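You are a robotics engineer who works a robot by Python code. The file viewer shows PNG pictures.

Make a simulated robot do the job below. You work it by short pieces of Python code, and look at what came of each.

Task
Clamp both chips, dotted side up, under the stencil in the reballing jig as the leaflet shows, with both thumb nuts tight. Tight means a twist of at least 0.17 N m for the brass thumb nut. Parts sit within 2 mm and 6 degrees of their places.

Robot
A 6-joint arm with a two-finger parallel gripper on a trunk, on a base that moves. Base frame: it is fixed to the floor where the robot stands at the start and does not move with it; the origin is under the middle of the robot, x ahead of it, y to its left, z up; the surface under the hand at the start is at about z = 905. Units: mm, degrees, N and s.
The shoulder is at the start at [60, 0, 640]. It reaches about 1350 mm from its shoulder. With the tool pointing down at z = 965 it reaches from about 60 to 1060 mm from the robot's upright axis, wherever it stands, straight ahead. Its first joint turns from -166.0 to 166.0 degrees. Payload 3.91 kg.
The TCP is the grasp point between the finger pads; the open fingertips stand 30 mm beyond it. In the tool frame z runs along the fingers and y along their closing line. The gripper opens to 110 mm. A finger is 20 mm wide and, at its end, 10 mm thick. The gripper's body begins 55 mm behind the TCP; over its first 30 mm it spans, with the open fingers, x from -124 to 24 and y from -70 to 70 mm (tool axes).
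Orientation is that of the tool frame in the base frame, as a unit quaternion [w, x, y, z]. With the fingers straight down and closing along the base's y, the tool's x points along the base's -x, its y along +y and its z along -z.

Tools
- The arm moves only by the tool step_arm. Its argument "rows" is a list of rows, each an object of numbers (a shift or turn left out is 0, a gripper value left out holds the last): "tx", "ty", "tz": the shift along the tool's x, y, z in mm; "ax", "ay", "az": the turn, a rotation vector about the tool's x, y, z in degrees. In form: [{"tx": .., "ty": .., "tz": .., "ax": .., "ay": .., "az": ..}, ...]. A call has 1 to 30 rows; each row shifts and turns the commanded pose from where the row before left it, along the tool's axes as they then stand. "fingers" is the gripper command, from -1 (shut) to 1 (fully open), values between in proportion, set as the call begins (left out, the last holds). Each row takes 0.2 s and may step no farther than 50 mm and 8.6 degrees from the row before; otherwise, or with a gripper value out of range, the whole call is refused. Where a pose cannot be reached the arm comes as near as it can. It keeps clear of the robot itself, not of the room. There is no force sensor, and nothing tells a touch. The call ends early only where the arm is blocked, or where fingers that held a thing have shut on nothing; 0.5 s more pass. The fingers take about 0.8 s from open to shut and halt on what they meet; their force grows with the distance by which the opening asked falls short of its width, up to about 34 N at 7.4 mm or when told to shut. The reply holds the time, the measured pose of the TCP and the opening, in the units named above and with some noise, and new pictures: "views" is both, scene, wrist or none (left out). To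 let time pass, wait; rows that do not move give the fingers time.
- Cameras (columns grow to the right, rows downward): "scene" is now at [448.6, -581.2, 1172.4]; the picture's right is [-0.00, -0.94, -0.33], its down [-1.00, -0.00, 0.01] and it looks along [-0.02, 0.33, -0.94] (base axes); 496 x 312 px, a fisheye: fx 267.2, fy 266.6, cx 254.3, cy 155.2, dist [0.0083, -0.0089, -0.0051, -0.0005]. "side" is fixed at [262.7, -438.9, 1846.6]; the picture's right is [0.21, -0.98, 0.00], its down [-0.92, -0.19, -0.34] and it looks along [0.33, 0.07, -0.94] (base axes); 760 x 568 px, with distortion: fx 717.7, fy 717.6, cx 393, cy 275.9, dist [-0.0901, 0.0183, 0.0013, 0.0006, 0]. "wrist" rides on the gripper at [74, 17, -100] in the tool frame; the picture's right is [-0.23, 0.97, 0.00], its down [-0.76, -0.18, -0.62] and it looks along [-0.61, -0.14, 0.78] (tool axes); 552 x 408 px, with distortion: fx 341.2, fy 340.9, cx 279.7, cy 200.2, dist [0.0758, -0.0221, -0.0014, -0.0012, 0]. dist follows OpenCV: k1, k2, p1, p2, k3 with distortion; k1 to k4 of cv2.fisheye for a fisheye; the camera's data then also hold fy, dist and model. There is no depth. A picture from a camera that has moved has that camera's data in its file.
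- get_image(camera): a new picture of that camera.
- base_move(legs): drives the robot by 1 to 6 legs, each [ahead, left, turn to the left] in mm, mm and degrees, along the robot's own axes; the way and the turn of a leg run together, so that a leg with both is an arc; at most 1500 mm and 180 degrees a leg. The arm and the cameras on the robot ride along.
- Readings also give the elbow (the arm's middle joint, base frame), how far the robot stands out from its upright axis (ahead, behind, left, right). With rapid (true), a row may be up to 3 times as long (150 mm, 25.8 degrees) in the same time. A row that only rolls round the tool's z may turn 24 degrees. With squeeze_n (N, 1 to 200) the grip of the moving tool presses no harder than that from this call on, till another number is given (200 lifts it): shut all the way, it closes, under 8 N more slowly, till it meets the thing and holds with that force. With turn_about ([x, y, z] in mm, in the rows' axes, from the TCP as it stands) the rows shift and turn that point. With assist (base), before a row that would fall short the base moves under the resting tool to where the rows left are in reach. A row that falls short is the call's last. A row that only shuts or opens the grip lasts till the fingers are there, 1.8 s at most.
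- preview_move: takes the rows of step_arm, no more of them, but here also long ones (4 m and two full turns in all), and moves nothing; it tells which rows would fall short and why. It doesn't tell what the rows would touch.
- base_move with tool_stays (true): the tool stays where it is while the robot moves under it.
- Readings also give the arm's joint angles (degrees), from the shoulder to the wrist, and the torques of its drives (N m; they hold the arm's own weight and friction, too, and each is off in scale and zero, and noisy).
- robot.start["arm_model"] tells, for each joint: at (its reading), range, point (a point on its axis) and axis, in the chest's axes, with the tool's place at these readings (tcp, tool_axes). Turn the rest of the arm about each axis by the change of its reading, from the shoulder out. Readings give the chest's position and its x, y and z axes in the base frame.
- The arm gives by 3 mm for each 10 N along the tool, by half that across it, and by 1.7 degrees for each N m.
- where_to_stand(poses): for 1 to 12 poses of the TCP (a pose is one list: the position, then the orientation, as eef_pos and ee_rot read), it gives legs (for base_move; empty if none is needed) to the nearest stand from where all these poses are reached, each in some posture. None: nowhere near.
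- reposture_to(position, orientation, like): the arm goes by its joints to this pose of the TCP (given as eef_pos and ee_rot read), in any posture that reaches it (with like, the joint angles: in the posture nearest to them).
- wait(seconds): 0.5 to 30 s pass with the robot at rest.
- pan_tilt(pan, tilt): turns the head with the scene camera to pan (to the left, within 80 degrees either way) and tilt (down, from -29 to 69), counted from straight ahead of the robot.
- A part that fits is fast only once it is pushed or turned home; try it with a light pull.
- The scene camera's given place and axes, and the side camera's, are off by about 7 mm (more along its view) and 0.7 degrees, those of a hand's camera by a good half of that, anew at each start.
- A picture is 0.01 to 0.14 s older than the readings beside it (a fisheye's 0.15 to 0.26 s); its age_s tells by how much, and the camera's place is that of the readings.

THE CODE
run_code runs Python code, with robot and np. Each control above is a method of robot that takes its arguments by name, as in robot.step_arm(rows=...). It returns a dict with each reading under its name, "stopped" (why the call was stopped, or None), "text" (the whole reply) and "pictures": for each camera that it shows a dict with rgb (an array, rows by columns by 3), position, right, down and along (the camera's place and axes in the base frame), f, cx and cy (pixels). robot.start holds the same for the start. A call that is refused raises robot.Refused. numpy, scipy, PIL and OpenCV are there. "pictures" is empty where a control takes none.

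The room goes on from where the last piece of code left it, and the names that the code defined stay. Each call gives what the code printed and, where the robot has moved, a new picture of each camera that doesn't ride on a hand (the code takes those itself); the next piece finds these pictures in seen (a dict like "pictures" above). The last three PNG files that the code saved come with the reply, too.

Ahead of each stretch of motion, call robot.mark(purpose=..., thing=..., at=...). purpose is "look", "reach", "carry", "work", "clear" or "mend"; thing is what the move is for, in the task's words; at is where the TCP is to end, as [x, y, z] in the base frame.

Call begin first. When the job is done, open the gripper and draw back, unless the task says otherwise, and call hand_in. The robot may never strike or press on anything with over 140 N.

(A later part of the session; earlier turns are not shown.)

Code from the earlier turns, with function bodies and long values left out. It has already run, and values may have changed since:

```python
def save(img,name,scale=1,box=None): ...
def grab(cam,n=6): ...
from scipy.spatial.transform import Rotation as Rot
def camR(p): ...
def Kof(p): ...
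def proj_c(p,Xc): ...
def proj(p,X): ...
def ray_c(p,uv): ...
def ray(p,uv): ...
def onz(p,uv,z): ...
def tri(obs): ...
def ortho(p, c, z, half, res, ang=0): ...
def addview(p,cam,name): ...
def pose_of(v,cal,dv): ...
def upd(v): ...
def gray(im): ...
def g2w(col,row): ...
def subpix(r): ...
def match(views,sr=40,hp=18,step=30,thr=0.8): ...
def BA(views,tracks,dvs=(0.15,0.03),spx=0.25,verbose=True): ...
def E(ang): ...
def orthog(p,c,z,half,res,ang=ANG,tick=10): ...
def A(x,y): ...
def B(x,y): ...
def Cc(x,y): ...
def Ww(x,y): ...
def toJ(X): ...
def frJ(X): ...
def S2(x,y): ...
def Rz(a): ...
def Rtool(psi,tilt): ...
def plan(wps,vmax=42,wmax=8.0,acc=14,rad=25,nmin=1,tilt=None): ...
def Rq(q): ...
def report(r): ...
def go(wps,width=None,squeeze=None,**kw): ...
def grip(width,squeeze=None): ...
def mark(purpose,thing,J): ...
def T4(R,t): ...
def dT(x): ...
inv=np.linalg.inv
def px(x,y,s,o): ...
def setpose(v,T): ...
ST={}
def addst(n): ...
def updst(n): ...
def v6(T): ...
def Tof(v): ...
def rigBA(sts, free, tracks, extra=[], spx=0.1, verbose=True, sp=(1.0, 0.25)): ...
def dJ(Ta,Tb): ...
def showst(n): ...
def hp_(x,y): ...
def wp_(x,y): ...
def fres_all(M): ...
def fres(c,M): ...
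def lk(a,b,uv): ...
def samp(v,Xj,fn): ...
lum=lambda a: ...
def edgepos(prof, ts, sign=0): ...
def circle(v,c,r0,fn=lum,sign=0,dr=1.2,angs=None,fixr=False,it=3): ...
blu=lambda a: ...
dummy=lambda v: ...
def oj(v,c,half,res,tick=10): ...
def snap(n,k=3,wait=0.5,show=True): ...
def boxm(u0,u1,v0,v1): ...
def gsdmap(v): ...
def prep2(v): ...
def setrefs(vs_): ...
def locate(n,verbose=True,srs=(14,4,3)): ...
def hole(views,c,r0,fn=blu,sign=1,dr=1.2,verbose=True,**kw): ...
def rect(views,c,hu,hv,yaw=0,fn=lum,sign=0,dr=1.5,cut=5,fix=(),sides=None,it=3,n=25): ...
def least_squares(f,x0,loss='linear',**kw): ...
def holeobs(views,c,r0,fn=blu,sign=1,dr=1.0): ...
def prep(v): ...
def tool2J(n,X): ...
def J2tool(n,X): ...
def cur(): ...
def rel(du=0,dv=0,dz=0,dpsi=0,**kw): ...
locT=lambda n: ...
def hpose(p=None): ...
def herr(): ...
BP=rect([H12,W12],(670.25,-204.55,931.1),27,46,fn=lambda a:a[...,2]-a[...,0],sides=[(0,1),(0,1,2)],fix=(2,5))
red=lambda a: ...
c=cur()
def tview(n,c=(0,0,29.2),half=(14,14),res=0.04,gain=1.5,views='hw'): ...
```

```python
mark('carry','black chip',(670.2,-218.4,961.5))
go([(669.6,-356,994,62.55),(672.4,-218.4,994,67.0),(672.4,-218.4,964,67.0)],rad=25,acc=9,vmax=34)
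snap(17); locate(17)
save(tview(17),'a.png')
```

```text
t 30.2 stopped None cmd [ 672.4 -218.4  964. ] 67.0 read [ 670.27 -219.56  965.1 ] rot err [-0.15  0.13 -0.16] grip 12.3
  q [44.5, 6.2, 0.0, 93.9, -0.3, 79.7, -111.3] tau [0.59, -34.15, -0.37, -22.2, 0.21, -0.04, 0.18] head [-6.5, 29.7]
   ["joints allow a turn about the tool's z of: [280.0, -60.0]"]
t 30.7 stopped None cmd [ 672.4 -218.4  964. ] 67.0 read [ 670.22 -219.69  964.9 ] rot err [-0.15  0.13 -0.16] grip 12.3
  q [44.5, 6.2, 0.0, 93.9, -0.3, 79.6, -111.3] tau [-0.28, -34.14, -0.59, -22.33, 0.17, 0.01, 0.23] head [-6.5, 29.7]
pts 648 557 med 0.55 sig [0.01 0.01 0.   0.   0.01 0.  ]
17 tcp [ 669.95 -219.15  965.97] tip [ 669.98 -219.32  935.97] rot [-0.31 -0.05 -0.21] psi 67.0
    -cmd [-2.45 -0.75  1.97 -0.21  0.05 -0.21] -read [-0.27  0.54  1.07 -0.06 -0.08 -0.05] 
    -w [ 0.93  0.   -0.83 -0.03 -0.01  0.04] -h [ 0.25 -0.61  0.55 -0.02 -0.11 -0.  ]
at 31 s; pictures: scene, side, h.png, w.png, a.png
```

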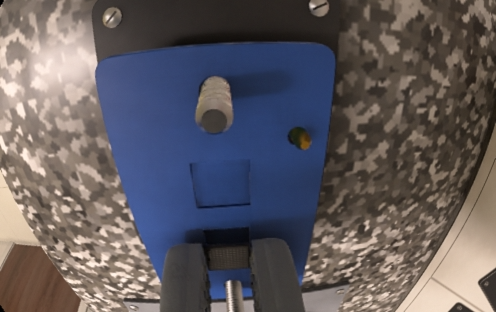

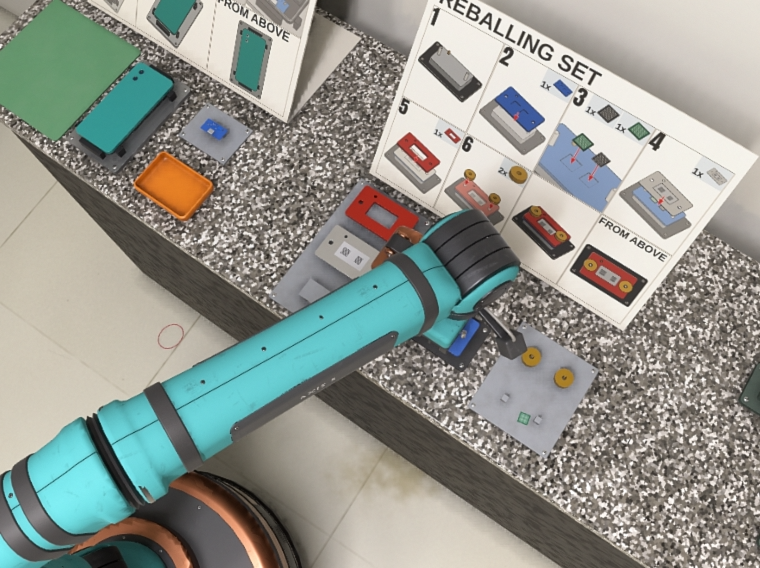

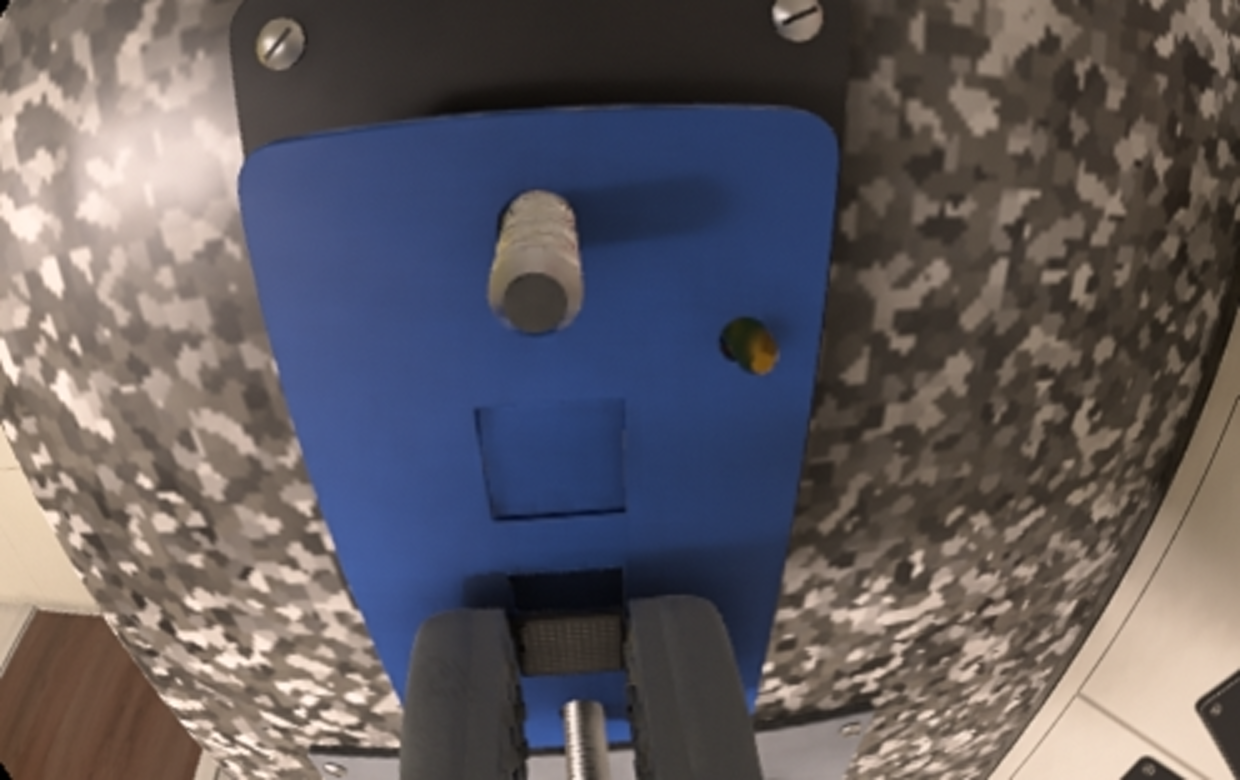

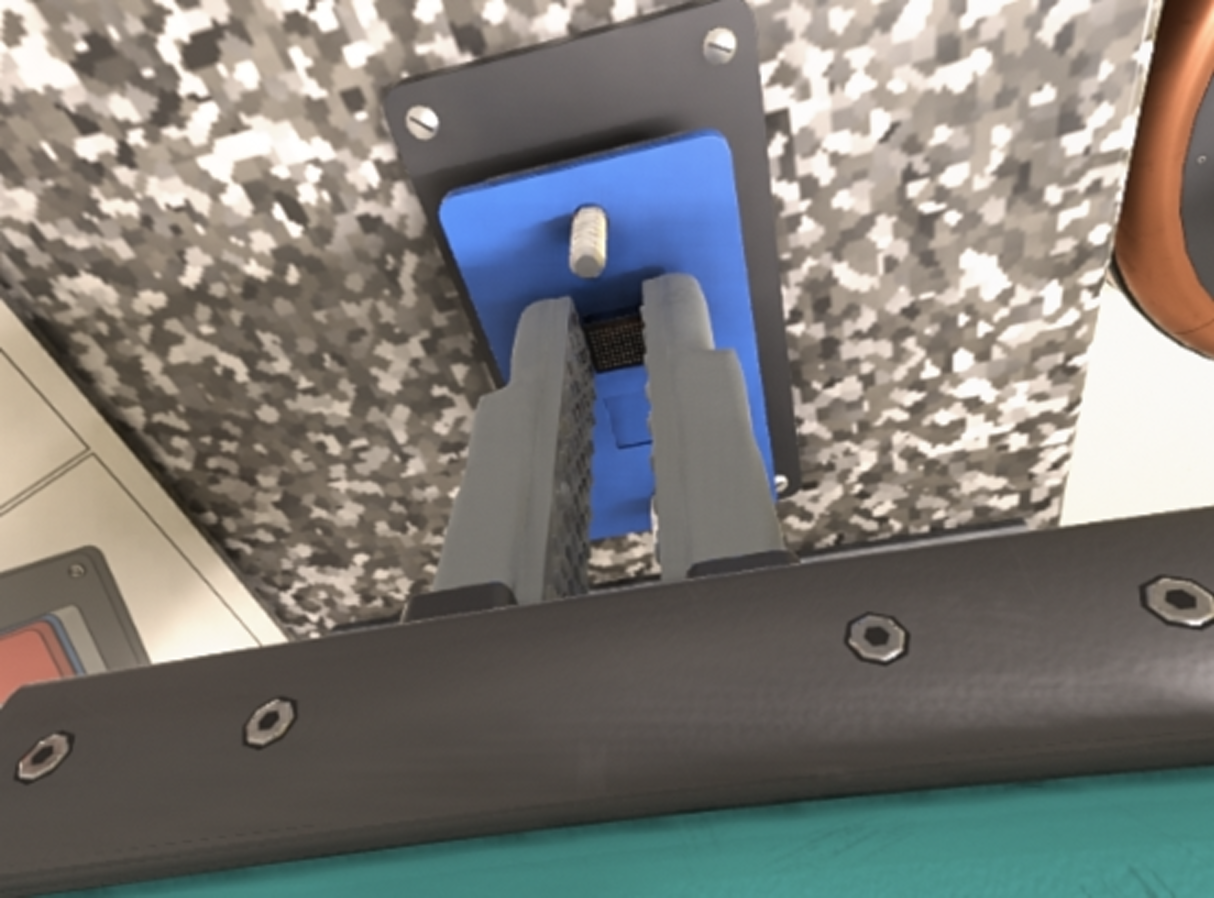

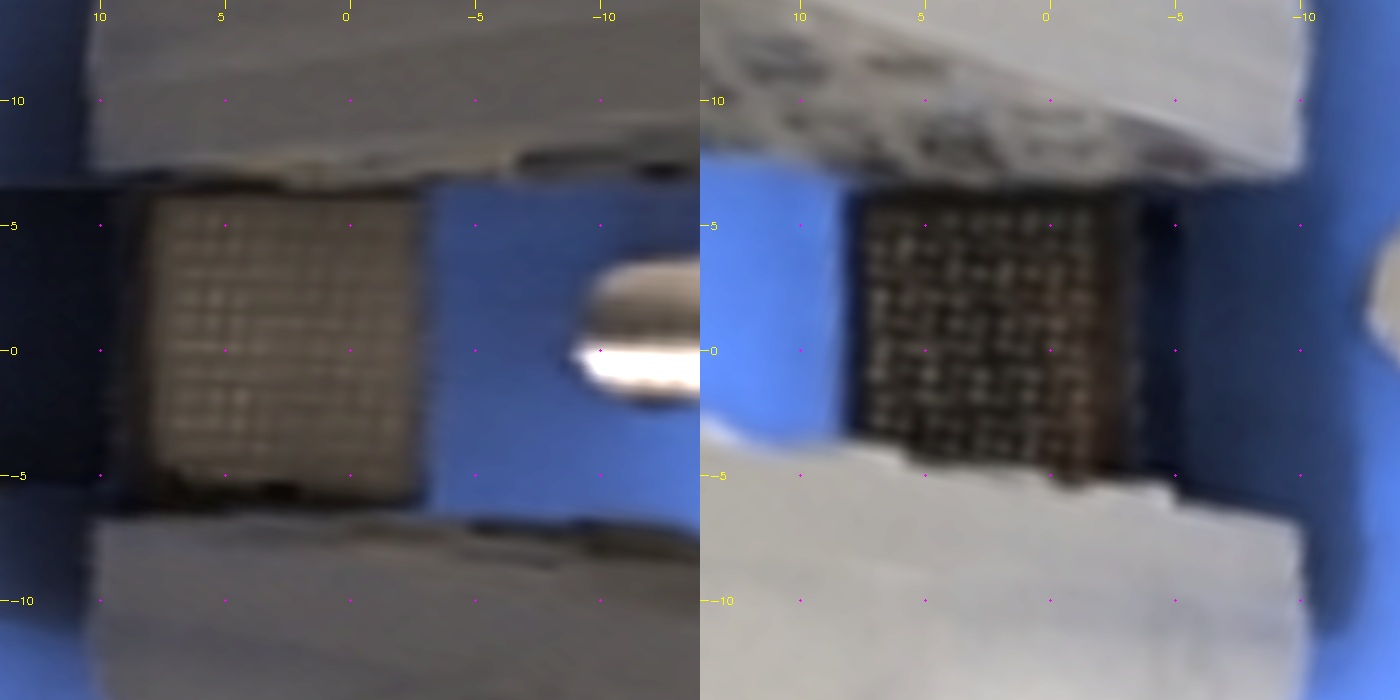

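```python
BP=rect([H17,W17],BP[:3],27,46,BP[3],fn=lambda a:a[...,2]-a[...,0],sides=[(0,1,2),(0,1)],fix=(2,5))
PKB=BP[:3]+Rz(BP[3])@[0,-11,0]; PKG=BP[:3]+Rz(BP[3])@[0,11,0]; print(PKB,PKG)
HOFF=[inv(ST[17]['Th'])@ST[17]['T']]
def now(): return hpose()@HOFF[0]
def off(pt,tgt,psi):
    T=now(); return np.r_[toJ((T@np.r_[pt,1])[:3])-tgt,(np.degrees(np.arctan2(-T[1,0],-T[0,0]))-psi+180)%360-180]
CB=np.array([-2.7,-0.05,30.35])
e=off(CB,PKB,67.16); print(e)
rel(-e[0],-e[1],-e[2]+1.5,-e[3]); report(robot.wait(seconds=0.5)); print(off(CB,PKB,67.16))
```

```text
rect [ 670.26 -204.47  931.1     0.18   27.02   46.  ] med 0.05 108
[ 670.3  -215.47  931.1 ] [ 670.23 -193.47  931.1 ]
[-0.26 -1.15  4.5  -0.37]
t 31.3 stopped None cmd [ 672.66 -217.25  961.  ] 67.37 read [ 671.98 -217.96  963.3 ] rot err [-0.19  0.29 -0.05] grip 12.3
  q [44.4, 6.3, 0.0, 94.0, -0.3, 79.5, -111.6] tau [-0.41, -34.4, -0.49, -22.05, 0.03, 0.04, 0.26] head [-6.5, 29.7]
   ["joints allow a turn about the tool's z of: [280.0, -60.0]"]
t 31.8 stopped None cmd [ 672.66 -217.25  961.  ] 67.37 read [ 671.94 -217.87  963.3 ] rot err [-0.25  0.19 -0.05] grip 12.3
  q [44.4, 6.3, 0.0, 94.0, -0.3, 79.5, -111.6] tau [-0.25, -34.35, -0.74, -22.61, 0.2, 0.06, 0.22] head [-6.5, 29.7]
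[1.   0.35 1.99 0.14]
at 32 s; pictures: scene, side
```

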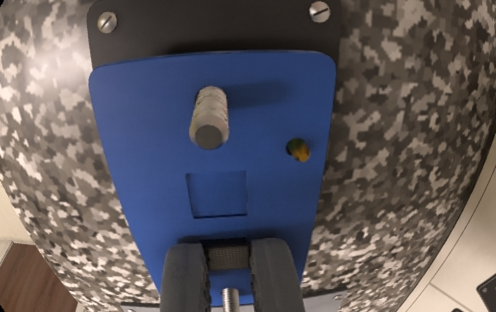

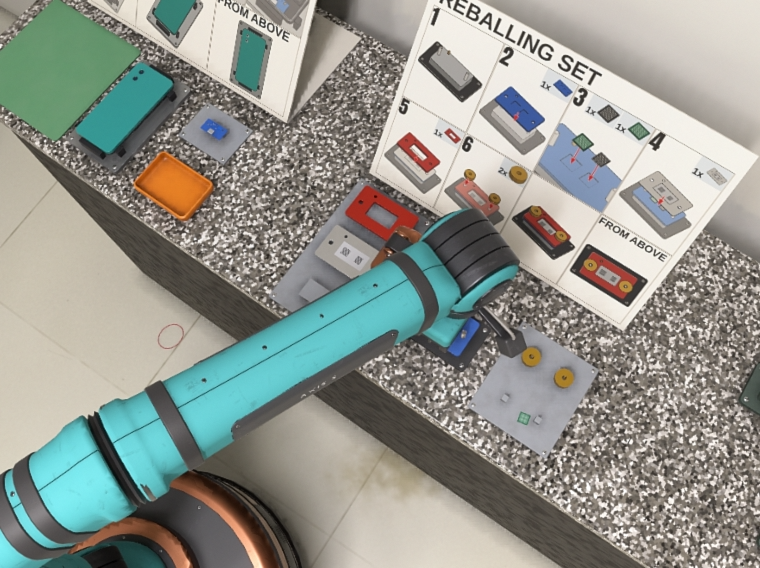

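```python
AM=robot.start['arm_model']; JI=[0,1,3,4,5,6]
def FK(q,chest):
    T=T4(np.array(AM['tool_axes']).T if False else np.array(AM['tool_axes']).T,AM['tcp'])
    u_,_,vt=np.linalg.svd(T[:3,:3]); T[:3,:3]=u_@vt
    for k,j in list(enumerate(JI))[::-1]:
        ax=np.array(AM['axis'][j]); ax=ax/np.linalg.norm(ax); R=Rot.from_rotvec(ax*np.radians(q[k]-AM['at'][j])).as_matrix(); p=np.array(AM['point'][j])
        T=T4(R,p-R@p)@T
    return chest@T
def chestT(r):
    R=np.array(r['chest axes']).T; u_,_,vt=np.linalg.svd(R); return T4(u_@vt,r['chest position'])
def IK(T,chest,q0):
    return least_squares(lambda q:dJ(FK(q,chest),T)*[1,1,1,10,10,10],q0).x
q0=np.array(robot.start['joint angles'])[JI]
print(dJ(FK(q0,chestT(robot.start)),T4(Rq(robot.start['ee_rot']),robot.start['eef_pos'])))
snap(18,wait=0,show=False); ST[18]['T']=now()
CH=T4(np.eye(3),[61.5,-1,639.5])
np.set_printoptions(precision=3)
for n in (1,2,4,5,6,7,8,9,10,11,12,13,14,15,16,17,18):
    s=ST[n]; rd=s['w']['read']; qr=np.array(rd['joint angles'])[JI]
    qc=IK(T4(s['cmd']['R'],s['cmd']['p']),CH,qr); qt=IK(s['Th'],CH,qr); qm=IK(s['Tr'],CH,qr)
    print(n,'cmd',qc,'true-cmd',qt-qc,'read-true',qm-qt)
np.set_printoptions(precision=2)
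```

```text
[-3.72  0.89  3.96 -0.02 -0.18  0.  ]
1 cmd [ 65.401   9.264  72.92   -0.054  97.999 -65.409] true-cmd [-0.036  0.119 -0.104 -0.082  0.14   0.032] read-true [ 0.001 -0.092  0.092 -0.023 -0.106 -0.011]
2 cmd [ 46.812  -0.067  92.809   0.006  87.447 -98.812] true-cmd [ 0.18  -0.062 -0.24   0.078  0.482 -0.023] read-true [ 0.023 -0.02   0.12  -0.011 -0.06  -0.031]
4 cmd [ 31.075  -3.031 103.75    0.058  79.461 -98.085] true-cmd [-0.031 -0.316  0.277 -0.229 -0.06   0.154] read-true [ 0.008  0.099 -0.108  0.074  0.053 -0.005]
5 cmd [ 30.812  -2.33  106.204   0.147  76.418 -97.997] true-cmd [-0.063 -0.147  0.139  0.114  0.196 -0.107] read-true [ 0.056  0.012 -0.146 -0.1    0.041 -0.056]
6 cmd [  43.234    6.415   92.725    0.078   81.176 -110.396] true-cmd [ 0.168 -0.247  0.231  0.065  0.234 -0.321] read-true [ 0.04  -0.012 -0.139 -0.074  0.029 -0.051]
7 cmd [  43.115    6.573   92.954    0.079   80.79  -110.278] true-cmd [ 0.13  -0.207  0.205  0.066  0.213 -0.284] read-true [ 0.011  0.007 -0.079 -0.048  0.068 -0.026]
8 cmd [  43.147    6.585   93.463    0.079   80.269 -110.311] true-cmd [ 0.056 -0.185  0.005  0.002  0.465 -0.196] read-true [ 0.02   0.128 -0.209  0.044  0.113  0.105]
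9 cmd [  43.147    6.585   93.463    0.079   80.269 -110.311] true-cmd [ 0.056 -0.19   0.011 -0.001  0.444 -0.197] read-true [ 0.021  0.134 -0.215  0.047  0.134  0.106]
10 cmd [  43.222    6.741   95.216    0.079   78.36  -110.388] true-cmd [ 0.011 -0.173  0.057  0.045  0.35  -0.175] read-true [-0.045  0.154 -0.212 -0.14   0.057  0.062]
11 cmd [  43.311    6.705   95.343    0.079   78.269 -110.477] true-cmd [ 0.004 -0.149  0.017  0.036  0.397 -0.177] read-true [ 0.013 -0.069  0.11  -0.132 -0.073  0.012]
12 cmd [  43.311    6.705   95.343    0.079   78.269 -110.477] true-cmd [ 0.084 -0.146  0.173  0.036  0.317 -0.245] read-true [ 0.099  0.03  -0.022  0.121 -0.059 -0.135]
13 cmd [  54.549   12.784   88.155   -0.053   79.112 -117.039] true-cmd [-0.197 -0.317  0.473 -0.162  0.061 -0.015] read-true [-0.012  0.059 -0.227 -0.027  0.22  -0.013]
14 cmd [  54.795   13.073   88.665   -0.053   78.313 -117.334] true-cmd [-0.093 -0.075  0.049 -0.163  0.247 -0.068] read-true [-0.019  0.159 -0.234 -0.029  0.122 -0.004]
15 cmd [  54.795   13.081   88.728   -0.053   78.242 -117.334] true-cmd [-0.07  -0.057 -0.041 -0.096  0.334 -0.156] read-true [-0.04   0.154 -0.235 -0.096  0.112  0.021]
16 cmd [  54.795   13.081   88.728   -0.053   78.242 -117.334] true-cmd [ 0.023 -0.023 -0.082  0.028  0.399  0.043] read-true [ 0.056  0.064 -0.098  0.02   0.107 -0.099]
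17 cmd [  44.437    7.005   93.689   -0.043   79.365 -111.429] true-cmd [ 0.023 -0.223  0.122 -0.241  0.179  0.223] read-true [ 0.09   0.088 -0.052  0.046 -0.049 -0.141]
18 cmd [  44.336    7.017   93.989   -0.043   79.053 -111.693] true-cmd [-0.037 -0.119 -0.055 -0.24   0.331  0.146] read-true [ 0.015  0.084 -0.143 -0.068 -0.008 -0.019]
at 32 s; pictures: none, as the robot has not moved
```

```python
e=off(CB,PKB,67.16)
rel(-e[0],-e[1],-0.6,0); print(off(CB,PKB,67.16)); robot.wait(seconds=0.5); print(off(CB,PKB,67.16))
```

```text
t 32.3 stopped None cmd [ 671.66 -217.6   960.4 ] 67.37 read [ 669.91 -218.95  961.2 ] rot err [-0.09  0.23 -0.05] grip 12.3
  q [44.4, 6.3, 0.0, 94.2, -0.2, 79.3, -111.7] tau [0.03, -35.32, -0.81, -22.09, 0.11, 0.12, 0.25] head [-6.5, 29.7]
   ["joints allow a turn about the tool's z of: [280.0, -60.0]"]
[ 0.16 -0.22  0.58  0.14]
[-0.36 -0.55  0.89  0.13]
at 33 s; pictures: scene, side
```

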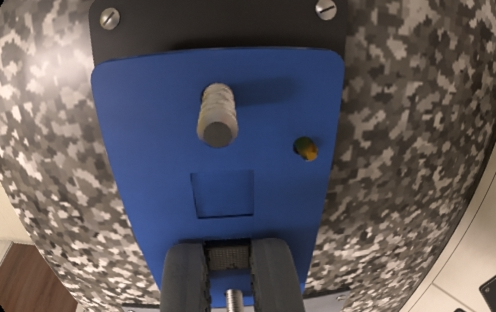

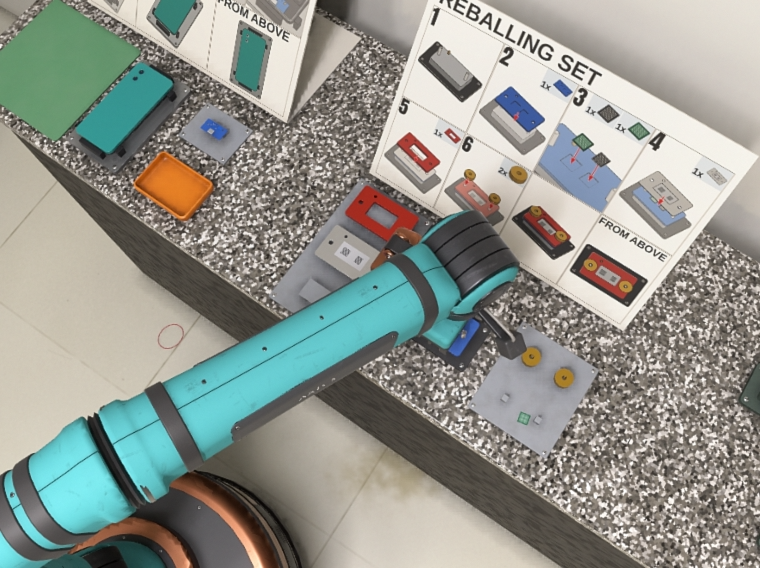

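```python
rel(0.25,0.4,-0.3,0); print(off(CB,PKB,67.16)); robot.wait(seconds=0.5); print(off(CB,PKB,67.16))
```

```text
t 33.1 stopped None cmd [ 671.91 -217.2   960.1 ] 67.37 read [ 669.75 -218.58  962.  ] rot err [-0.25  0.19 -0.05] grip 12.3
  q [44.5, 6.3, 0.0, 94.3, -0.3, 79.3, -111.7] tau [-0.67, -33.69, -0.46, -22.29, 0.13, 0.03, 0.27] head [-6.5, 29.7]
   ["joints allow a turn about the tool's z of: [280.0, -60.0]"]
[-0.3  -0.42  0.79  0.13]
[-0.15 -0.03  0.29  0.13]
at 34 s; pictures: scene, side
```

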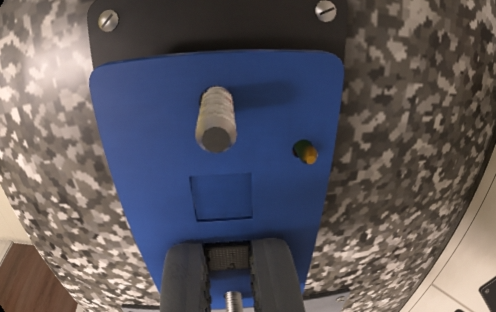

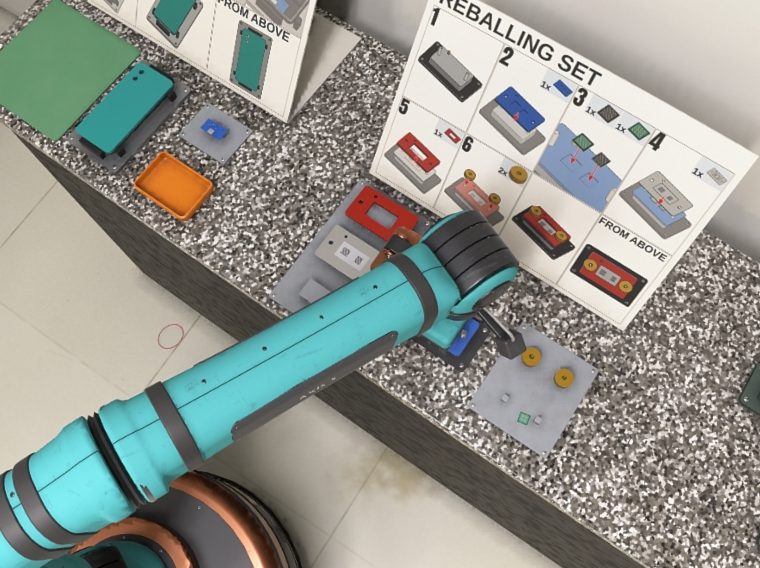

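```python
locT(19); e=tool2J(19,CB)-PKB; print(e)
if np.abs(e[:2]).max()<0.25:
    mark('clear','black chip',(670,-222,990))
    grip(18)
    snap(20); locate(20,srs=(8,3))
    save(np.vstack([tview(19,half=(14,10)),np.hstack([np.clip(oj(v,PKB,(14,10),0.04,5)*1.5,0,255).astype(np.uint8) for v in (H20,W20)])]),'a.png')
```

```text
t 34.1 stopped None cmd [ 671.91 -217.2   960.1 ] 67.37 read [ 669.91 -218.19  961.5 ] rot err [-0.25  0.19 -0.05] grip 12.3
  q [44.4, 6.3, 0.0, 94.3, -0.3, 79.3, -111.7] tau [-0.12, -34.22, -0.77, -22.72, 0.17, 0.06, 0.24] head [-6.5, 29.7]
pts 623 549 med 0.48 sig [0.01 0.01 0.   0.   0.   0.  ]
19 tcp [ 670.14 -218.08  961.75] tip [ 670.13 -218.22  931.75] rot [-0.27  0.03 -0.07] psi 67.36528949520704
    -cmd [-1.77 -0.88  1.65 -0.17  0.13 -0.07] -read [ 0.24  0.11  0.25  0.08 -0.06 -0.02] 
    -w [ 0.72 -1.29  0.41  0.05 -0.   -0.  ] -h [ 0.27 -0.64  0.45 -0.   -0.1  -0.  ]
[-0.14 -0.05  0.29]
t 34.7 stopped None cmd [ 671.91 -217.2   960.1 ] 67.37 read [ 669.71 -217.73  961.6 ] rot err [-0.19  0.29 -0.05] grip 18.2
  q [44.4, 6.3, 0.0, 94.3, -0.3, 79.3, -111.6] tau [-0.27, -33.8, -0.66, -21.75, 0.19, 0.0, 0.22] head [-6.5, 29.7]
   ["joints allow a turn about the tool's z of: [280.0, -60.0]"]
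t 35.2 stopped None cmd [ 671.91 -217.2   960.1 ] 67.37 read [ 669.71 -217.73  961.6 ] rot err [-0.19  0.29 -0.05] grip 18.2
  q [44.4, 6.3, 0.0, 94.3, -0.3, 79.3, -111.6] tau [-0.14, -33.74, -0.2, -21.85, 0.24, 0.14, 0.23] head [-6.5, 29.7]
pts 627 525 med 0.48 sig [0.01 0.01 0.   0.   0.   0.  ]
20 tcp [ 670.4  -217.61  961.4 ] tip [ 670.35 -217.73  931.4 ] rot [-0.24  0.1  -0.07] psi 67.36528949520704
    -cmd [-1.51 -0.41  1.3  -0.14  0.2  -0.07] -read [ 0.69  0.12 -0.2   0.05 -0.09 -0.02] 
    -w [ 0.75 -1.33  0.36  0.05 -0.    0.  ] -h [ 0.23 -0.66  0.52 -0.   -0.1  -0.  ]
at 35 s; pictures: scene, side, h.png, w.png, a.png
```

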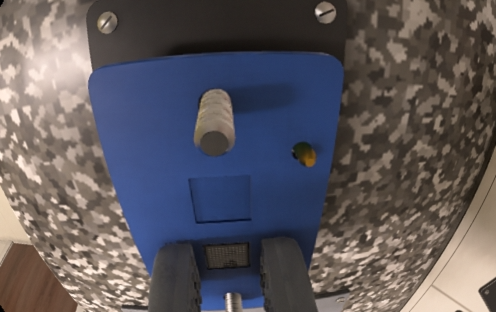

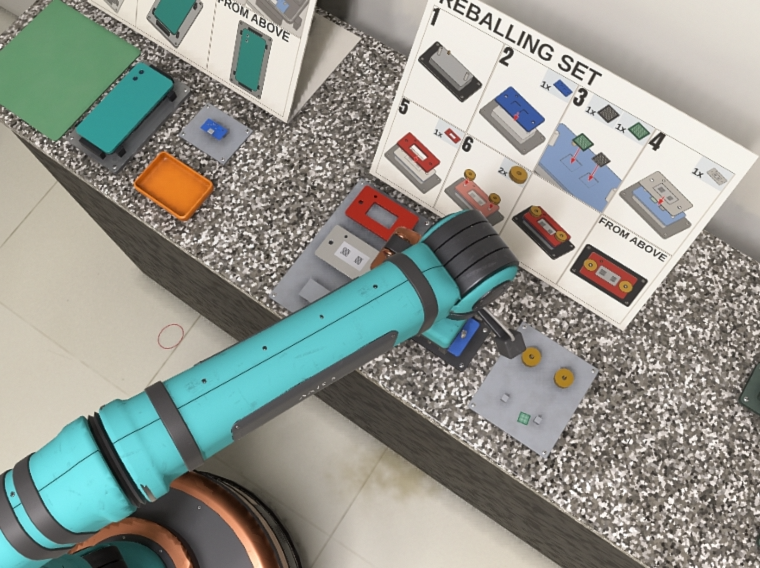

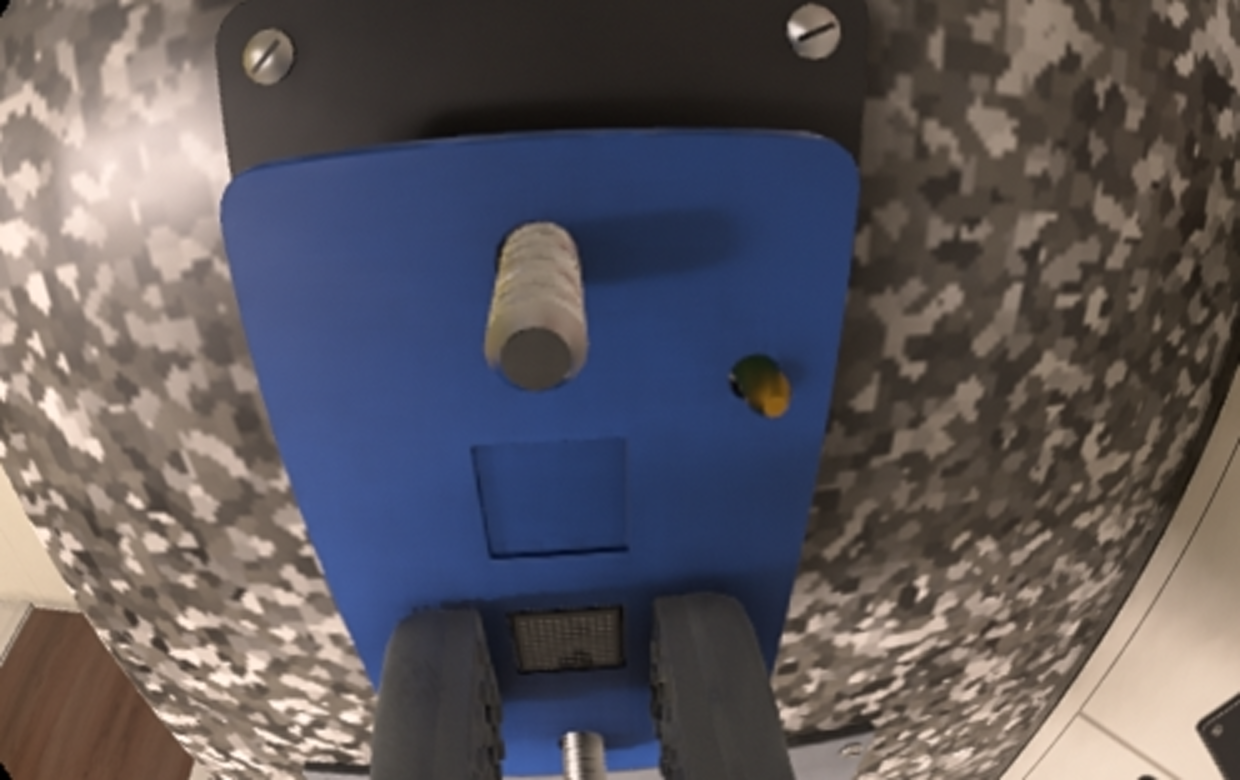

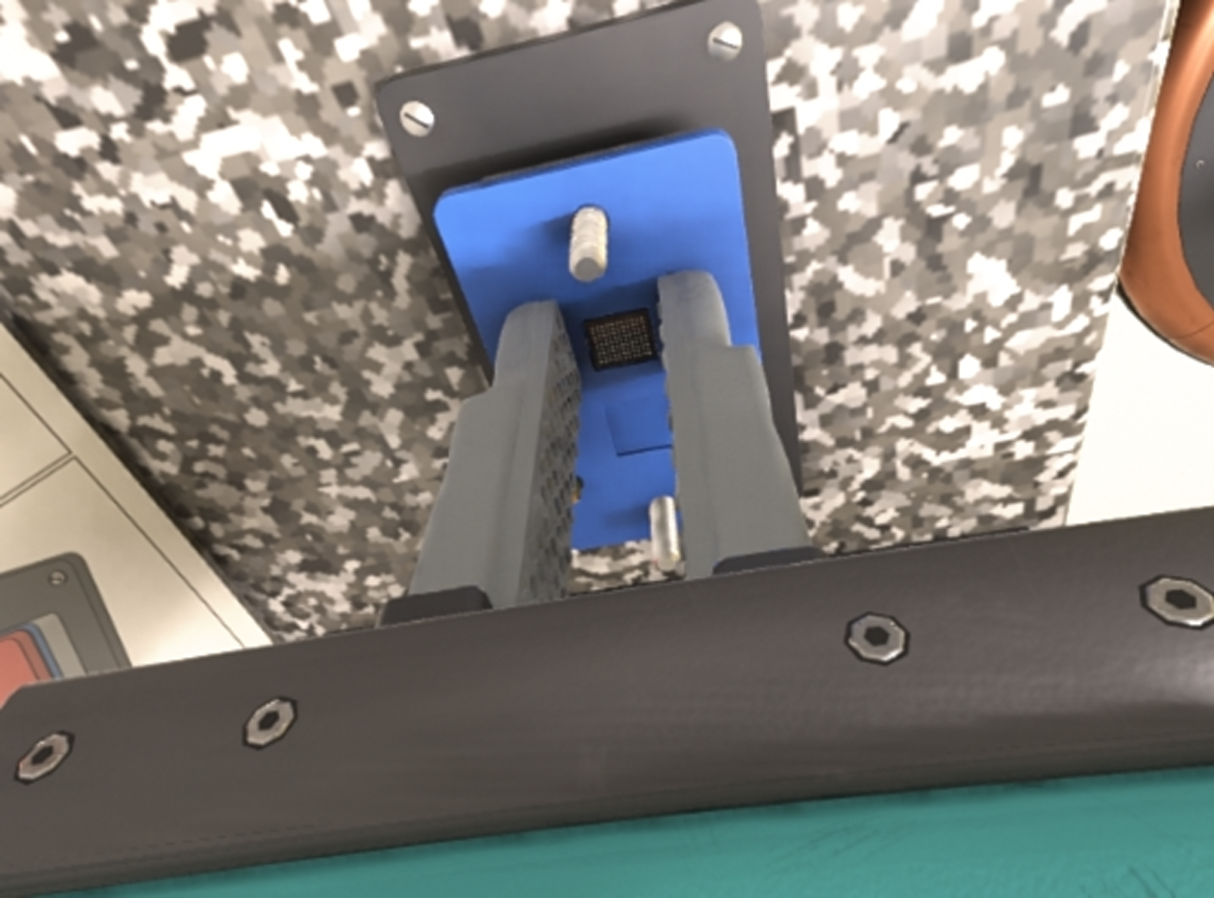

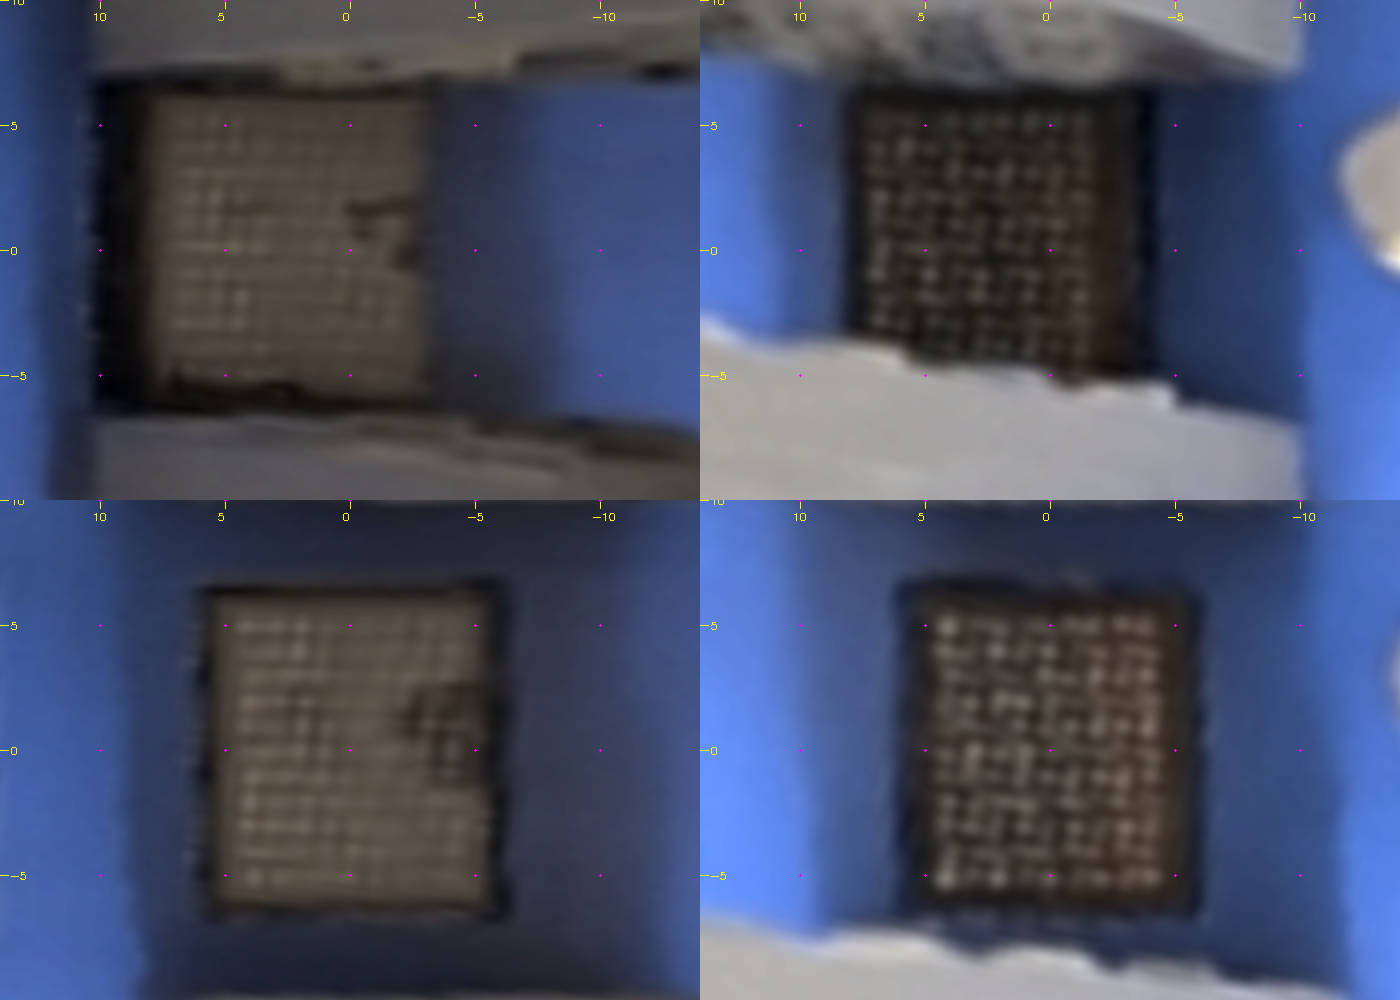

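```python
GR=rect([W14],(628.85,-363.7,910.2),7,7,11.2,fn=lambda a:a[...,1]-a[...,0],sign=-1,cut=1.5,fix=(2,),n=12)
mark('reach','green chip',(GR[0],GR[1],939.4))
go([(672,-217.3,995,67.4),(633,-355,995,77.5),(630.7,-363.5,975,78.1),(630.7,-363.5,949.5,78.1)],width=23,rad=25,acc=9,vmax=36,tilt=frJ([0,-0.15,0]))
snap(21); locate(21)
print(J2tool(21,GR[:3]))
```

```text
rect [ 628.79 -363.75  910.2    11.44    6.88    6.95] med 0.016 48
t 37.5 stopped None cmd [ 630.7 -363.5  949.5] 78.1 read [ 628.88 -365.43  950.7 ] rot err [-0.01 -0.11 -0.12] grip 23.5
  q [57.2, 9.4, 0.0, 91.5, 0.1, 78.6, -135.3] tau [-0.32, -38.7, -0.47, -22.28, 0.08, 0.06, 0.21] head [-6.5, 29.7]
   ["joints allow a turn about the tool's z of: [300.0, -30.0]"]
t 38.0 stopped None cmd [ 630.7 -363.5  949.5] 78.1 read [ 628.85 -365.11  950.9 ] rot err [-0.01 -0.11 -0.12] grip 23.5
  q [57.2, 9.4, 0.0, 91.5, 0.1, 78.6, -135.3] tau [-0.24, -37.55, -0.75, -22.7, 0.13, 0.16, 0.22] head [-6.5, 29.7]
pts 111 205 med 0.57 sig [0.03 0.02 0.02 0.01 0.01 0.01]
21 tcp [ 629.18 -365.    951.45] tip [ 629.39 -365.05  921.45] rot [-0.09 -0.4  -0.09] psi 78.1
    -cmd [-1.52 -1.5   1.95 -0.09 -0.25 -0.09] -read [ 0.33  0.11  0.55 -0.09 -0.14  0.03] 
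    -w [ 0.25  0.37 -0.89  0.01 -0.02  0.07] -h [ 0.22 -0.45  0.44  0.   -0.11 -0.01]
[-1.42  0.4  41.24]
at 38 s; pictures: scene, side, h.png, w.png
```

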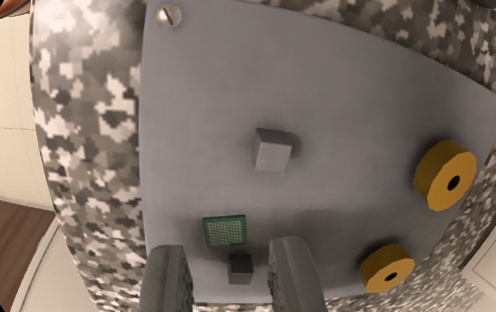

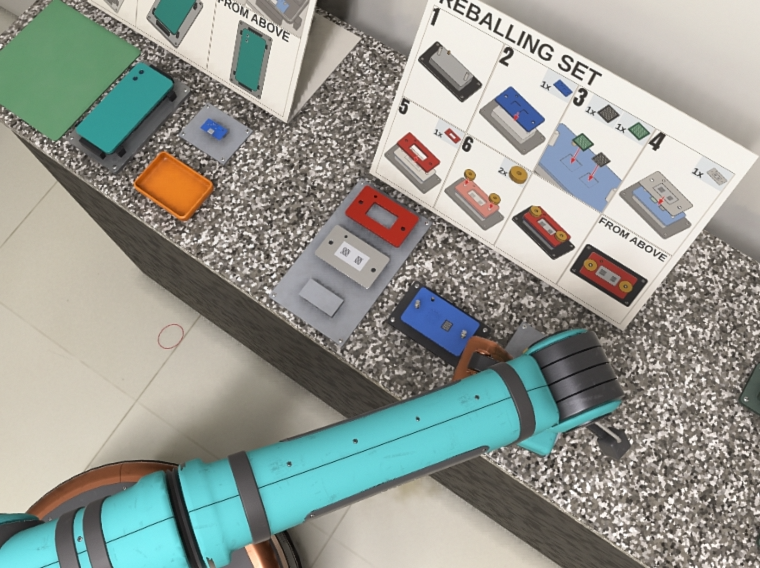

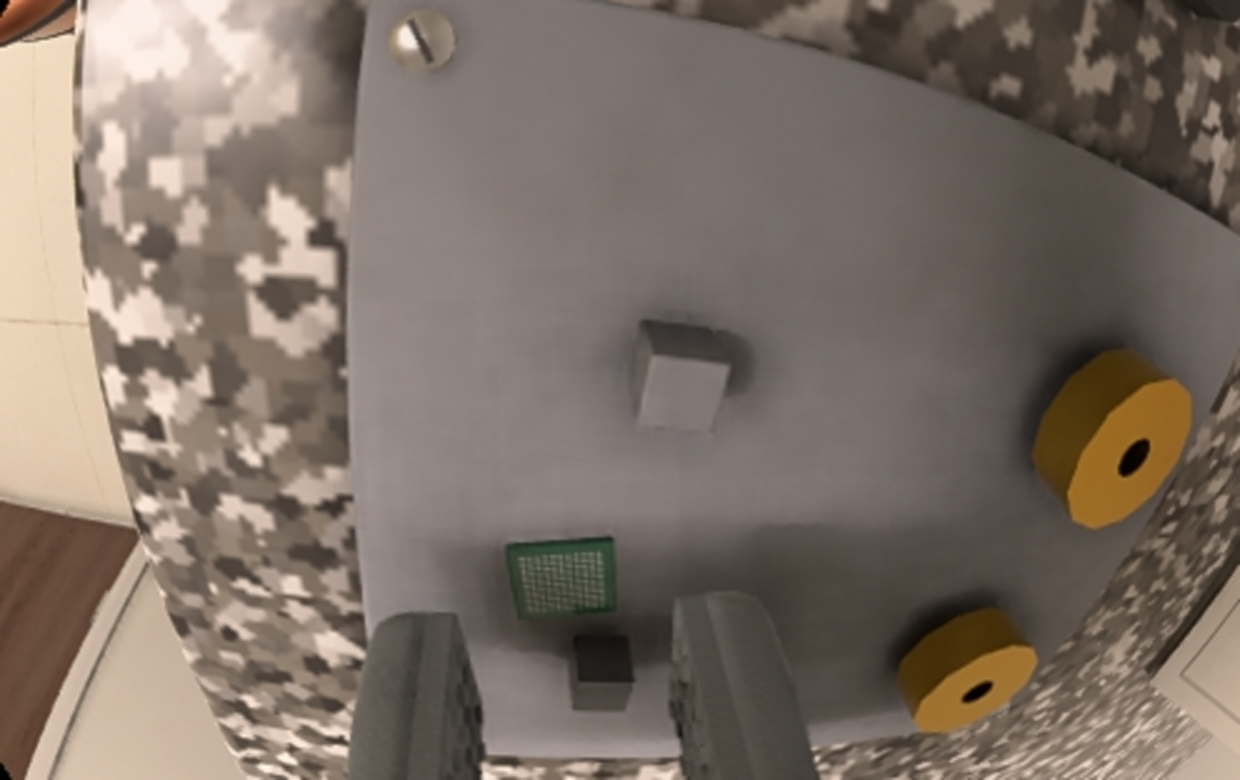

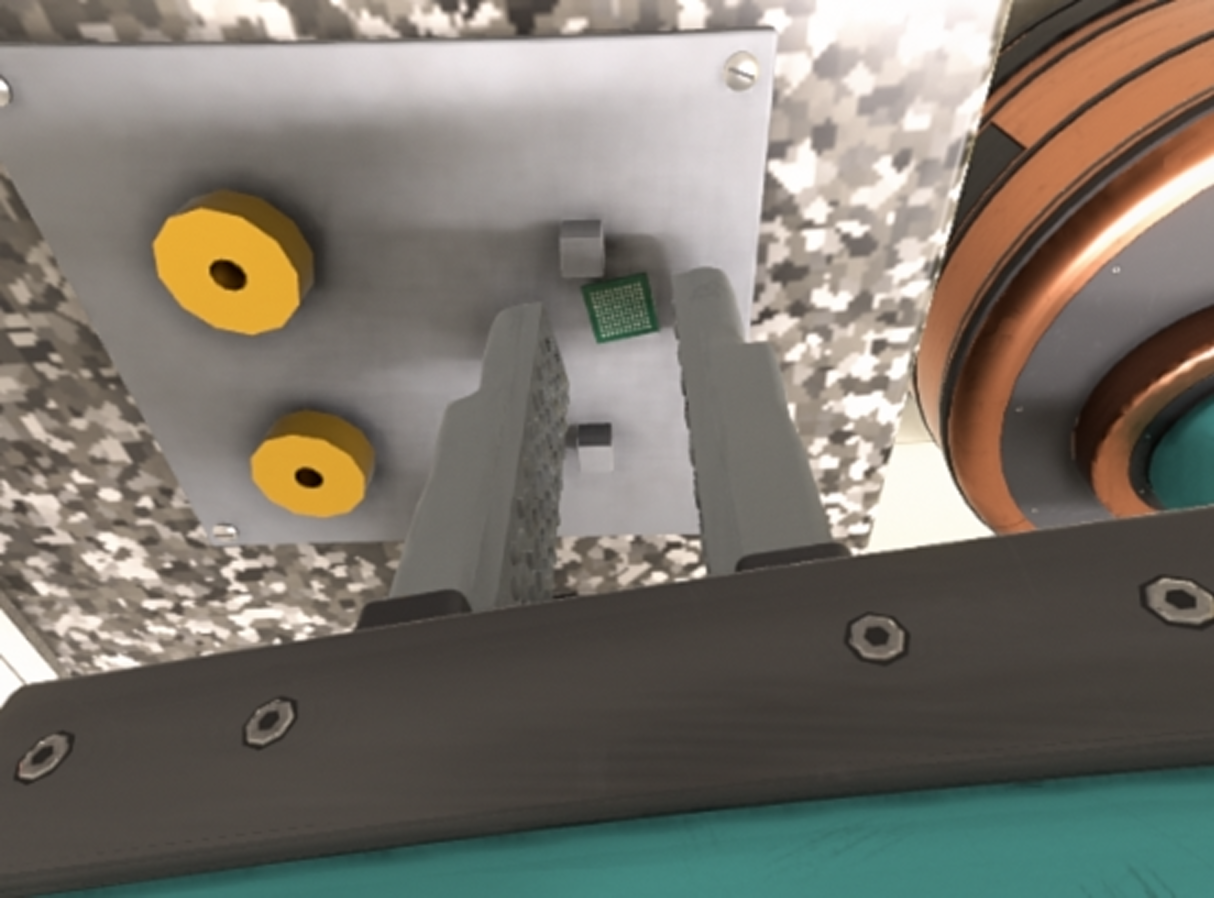

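```python
go([(630.5,-362.9,945,78.45),(630.5,-362.9,937.4,78.45)],vmax=4.5,acc=2.5,rad=2,tilt=frJ([0.05,0.1,0]))
locT(22); print(J2tool(22,GR[:3]))
```

```text
t 39.1 stopped None cmd [ 630.5 -362.9  937.4] 78.45 read [ 629.28 -364.06  939.  ] rot err [-0.3   0.16 -0.06] grip 23.5
  q [57.0, 9.6, 0.0, 92.6, -0.2, 77.9, -135.4] tau [-0.04, -37.2, -0.57, -22.08, 0.21, 0.18, 0.17] head [-6.5, 29.7]
   ["joints allow a turn about the tool's z of: [300.0, -30.0]"]
t 39.6 stopped None cmd [ 630.5 -362.9  937.4] 78.45 read [ 629.28 -364.06  939.  ] rot err [-0.15  0.21 -0.06] grip 23.5
  q [57.0, 9.6, 0.0, 92.5, -0.2, 77.9, -135.4] tau [0.12, -36.18, -0.31, -22.04, 0.15, -0.01, 0.21] head [-6.5, 29.7]
pts 53 127 med 0.49 sig [0.04 0.03 0.02 0.01 0.02 0.01]
22 tcp [ 628.51 -363.23  939.39] tip [ 628.42 -363.28  909.39] rot [-0.09  0.18 -0.06] psi 78.45
    -cmd [-1.99 -0.33  1.99 -0.14  0.08 -0.06] -read [-0.76  0.83  0.39  0.01 -0.13 -0.  ] 
    -w [ 0.74 -1.06 -0.24  0.08 -0.06 -0.03] -h [ 0.11 -0.47  0.38  0.01 -0.12 -0.06]
[ 0.54 -0.27 29.19]
at 40 s; pictures: scene, side
```

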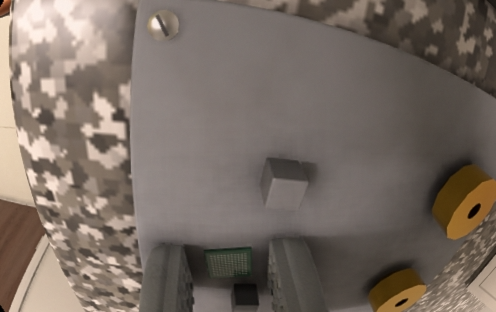

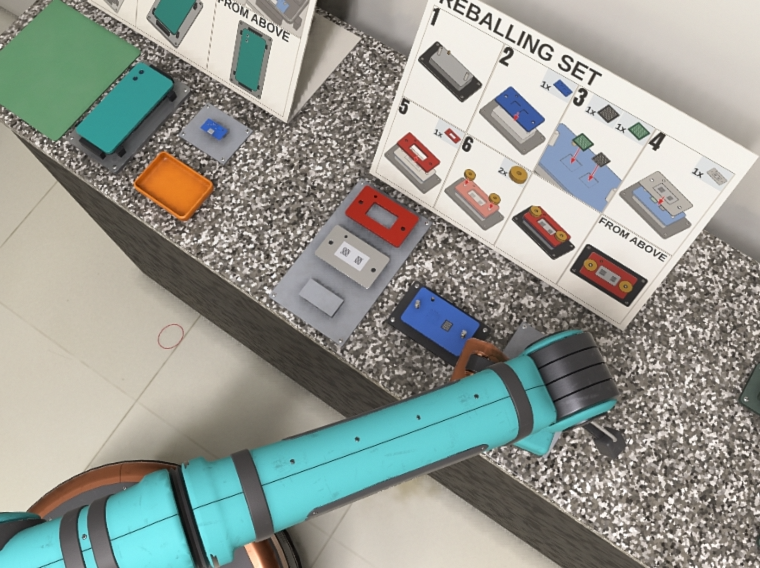

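```python
r=grip(0,squeeze=9)
ztip=toJ((now()@[0,0,30,1])[:3]); print(ztip)
if 12.8<r['grip_width']<14.2 and ztip[2]<909.8:
    mark('carry','green chip',(670.2,-193.2,961.5))
    go([(630.5,-362,994,78.45),(672.1,-192.7,994,67.2),(672.1,-192.7,962.5,67.2)],rad=25,acc=9,vmax=36)
snap(23); locate(23)
save(tview(23),'a.png')
```

```text
t 40.8 stopped None cmd [ 630.5 -362.9  937.4] 78.45 read [ 629.43 -364.43  938.9 ] rot err [-0.   -0.25 -0.06] grip 13.6
  q [57.1, 9.5, 0.0, 92.6, 0.1, 77.7, -135.6] tau [-0.94, -36.95, -0.54, -20.69, 0.17, 0.25, 0.24] head [-6.5, 29.7]
   ["joints allow a turn about the tool's z of: [300.0, -30.0]"]
[ 629.02 -363.75  909.38]
t 43.4 stopped None cmd [ 672.1 -192.7  962.5] 67.2 read [ 667.84 -193.87  965.6 ] rot err [-0.15 -0.04  0.05] grip 13.6
  q [42.4, 5.2, 0.0, 95.2, -0.1, 79.5, -109.7] tau [-0.65, -33.06, -0.61, -22.08, 0.21, -0.03, 0.29] head [-6.5, 29.7]
   ["joints allow a turn about the tool's z of: [280.0, -60.0]"]
t 43.9 stopped None cmd [ 672.1 -192.7  962.5] 67.2 read [ 668.14 -193.3   965.3 ] rot err [-0.15 -0.04  0.12] grip 13.6
  q [42.4, 5.2, 0.0, 95.2, -0.1, 79.4, -109.6] tau [0.02, -33.47, -0.39, -22.47, 0.17, 0.07, 0.24] head [-6.5, 29.7]
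pts 689 490 med 0.52 sig [0.01 0.01 0.   0.   0.   0.  ]
23 tcp [ 668.64 -191.82  965.22] tip [ 668.66 -191.87  935.22] rot [-0.09 -0.04  0.05] psi 67.2
    -cmd [-3.46  0.88  2.72 -0.14 -0.14  0.05] -read [ 0.5   1.49 -0.08  0.   -0.1  -0.07] 
    -w [-0.51 -0.98 -0.7   0.02  0.01  0.06] -h [ 0.33 -0.66  0.5  -0.   -0.1  -0.01]
at 44 s; pictures: scene, side, h.png, w.png, a.png
```

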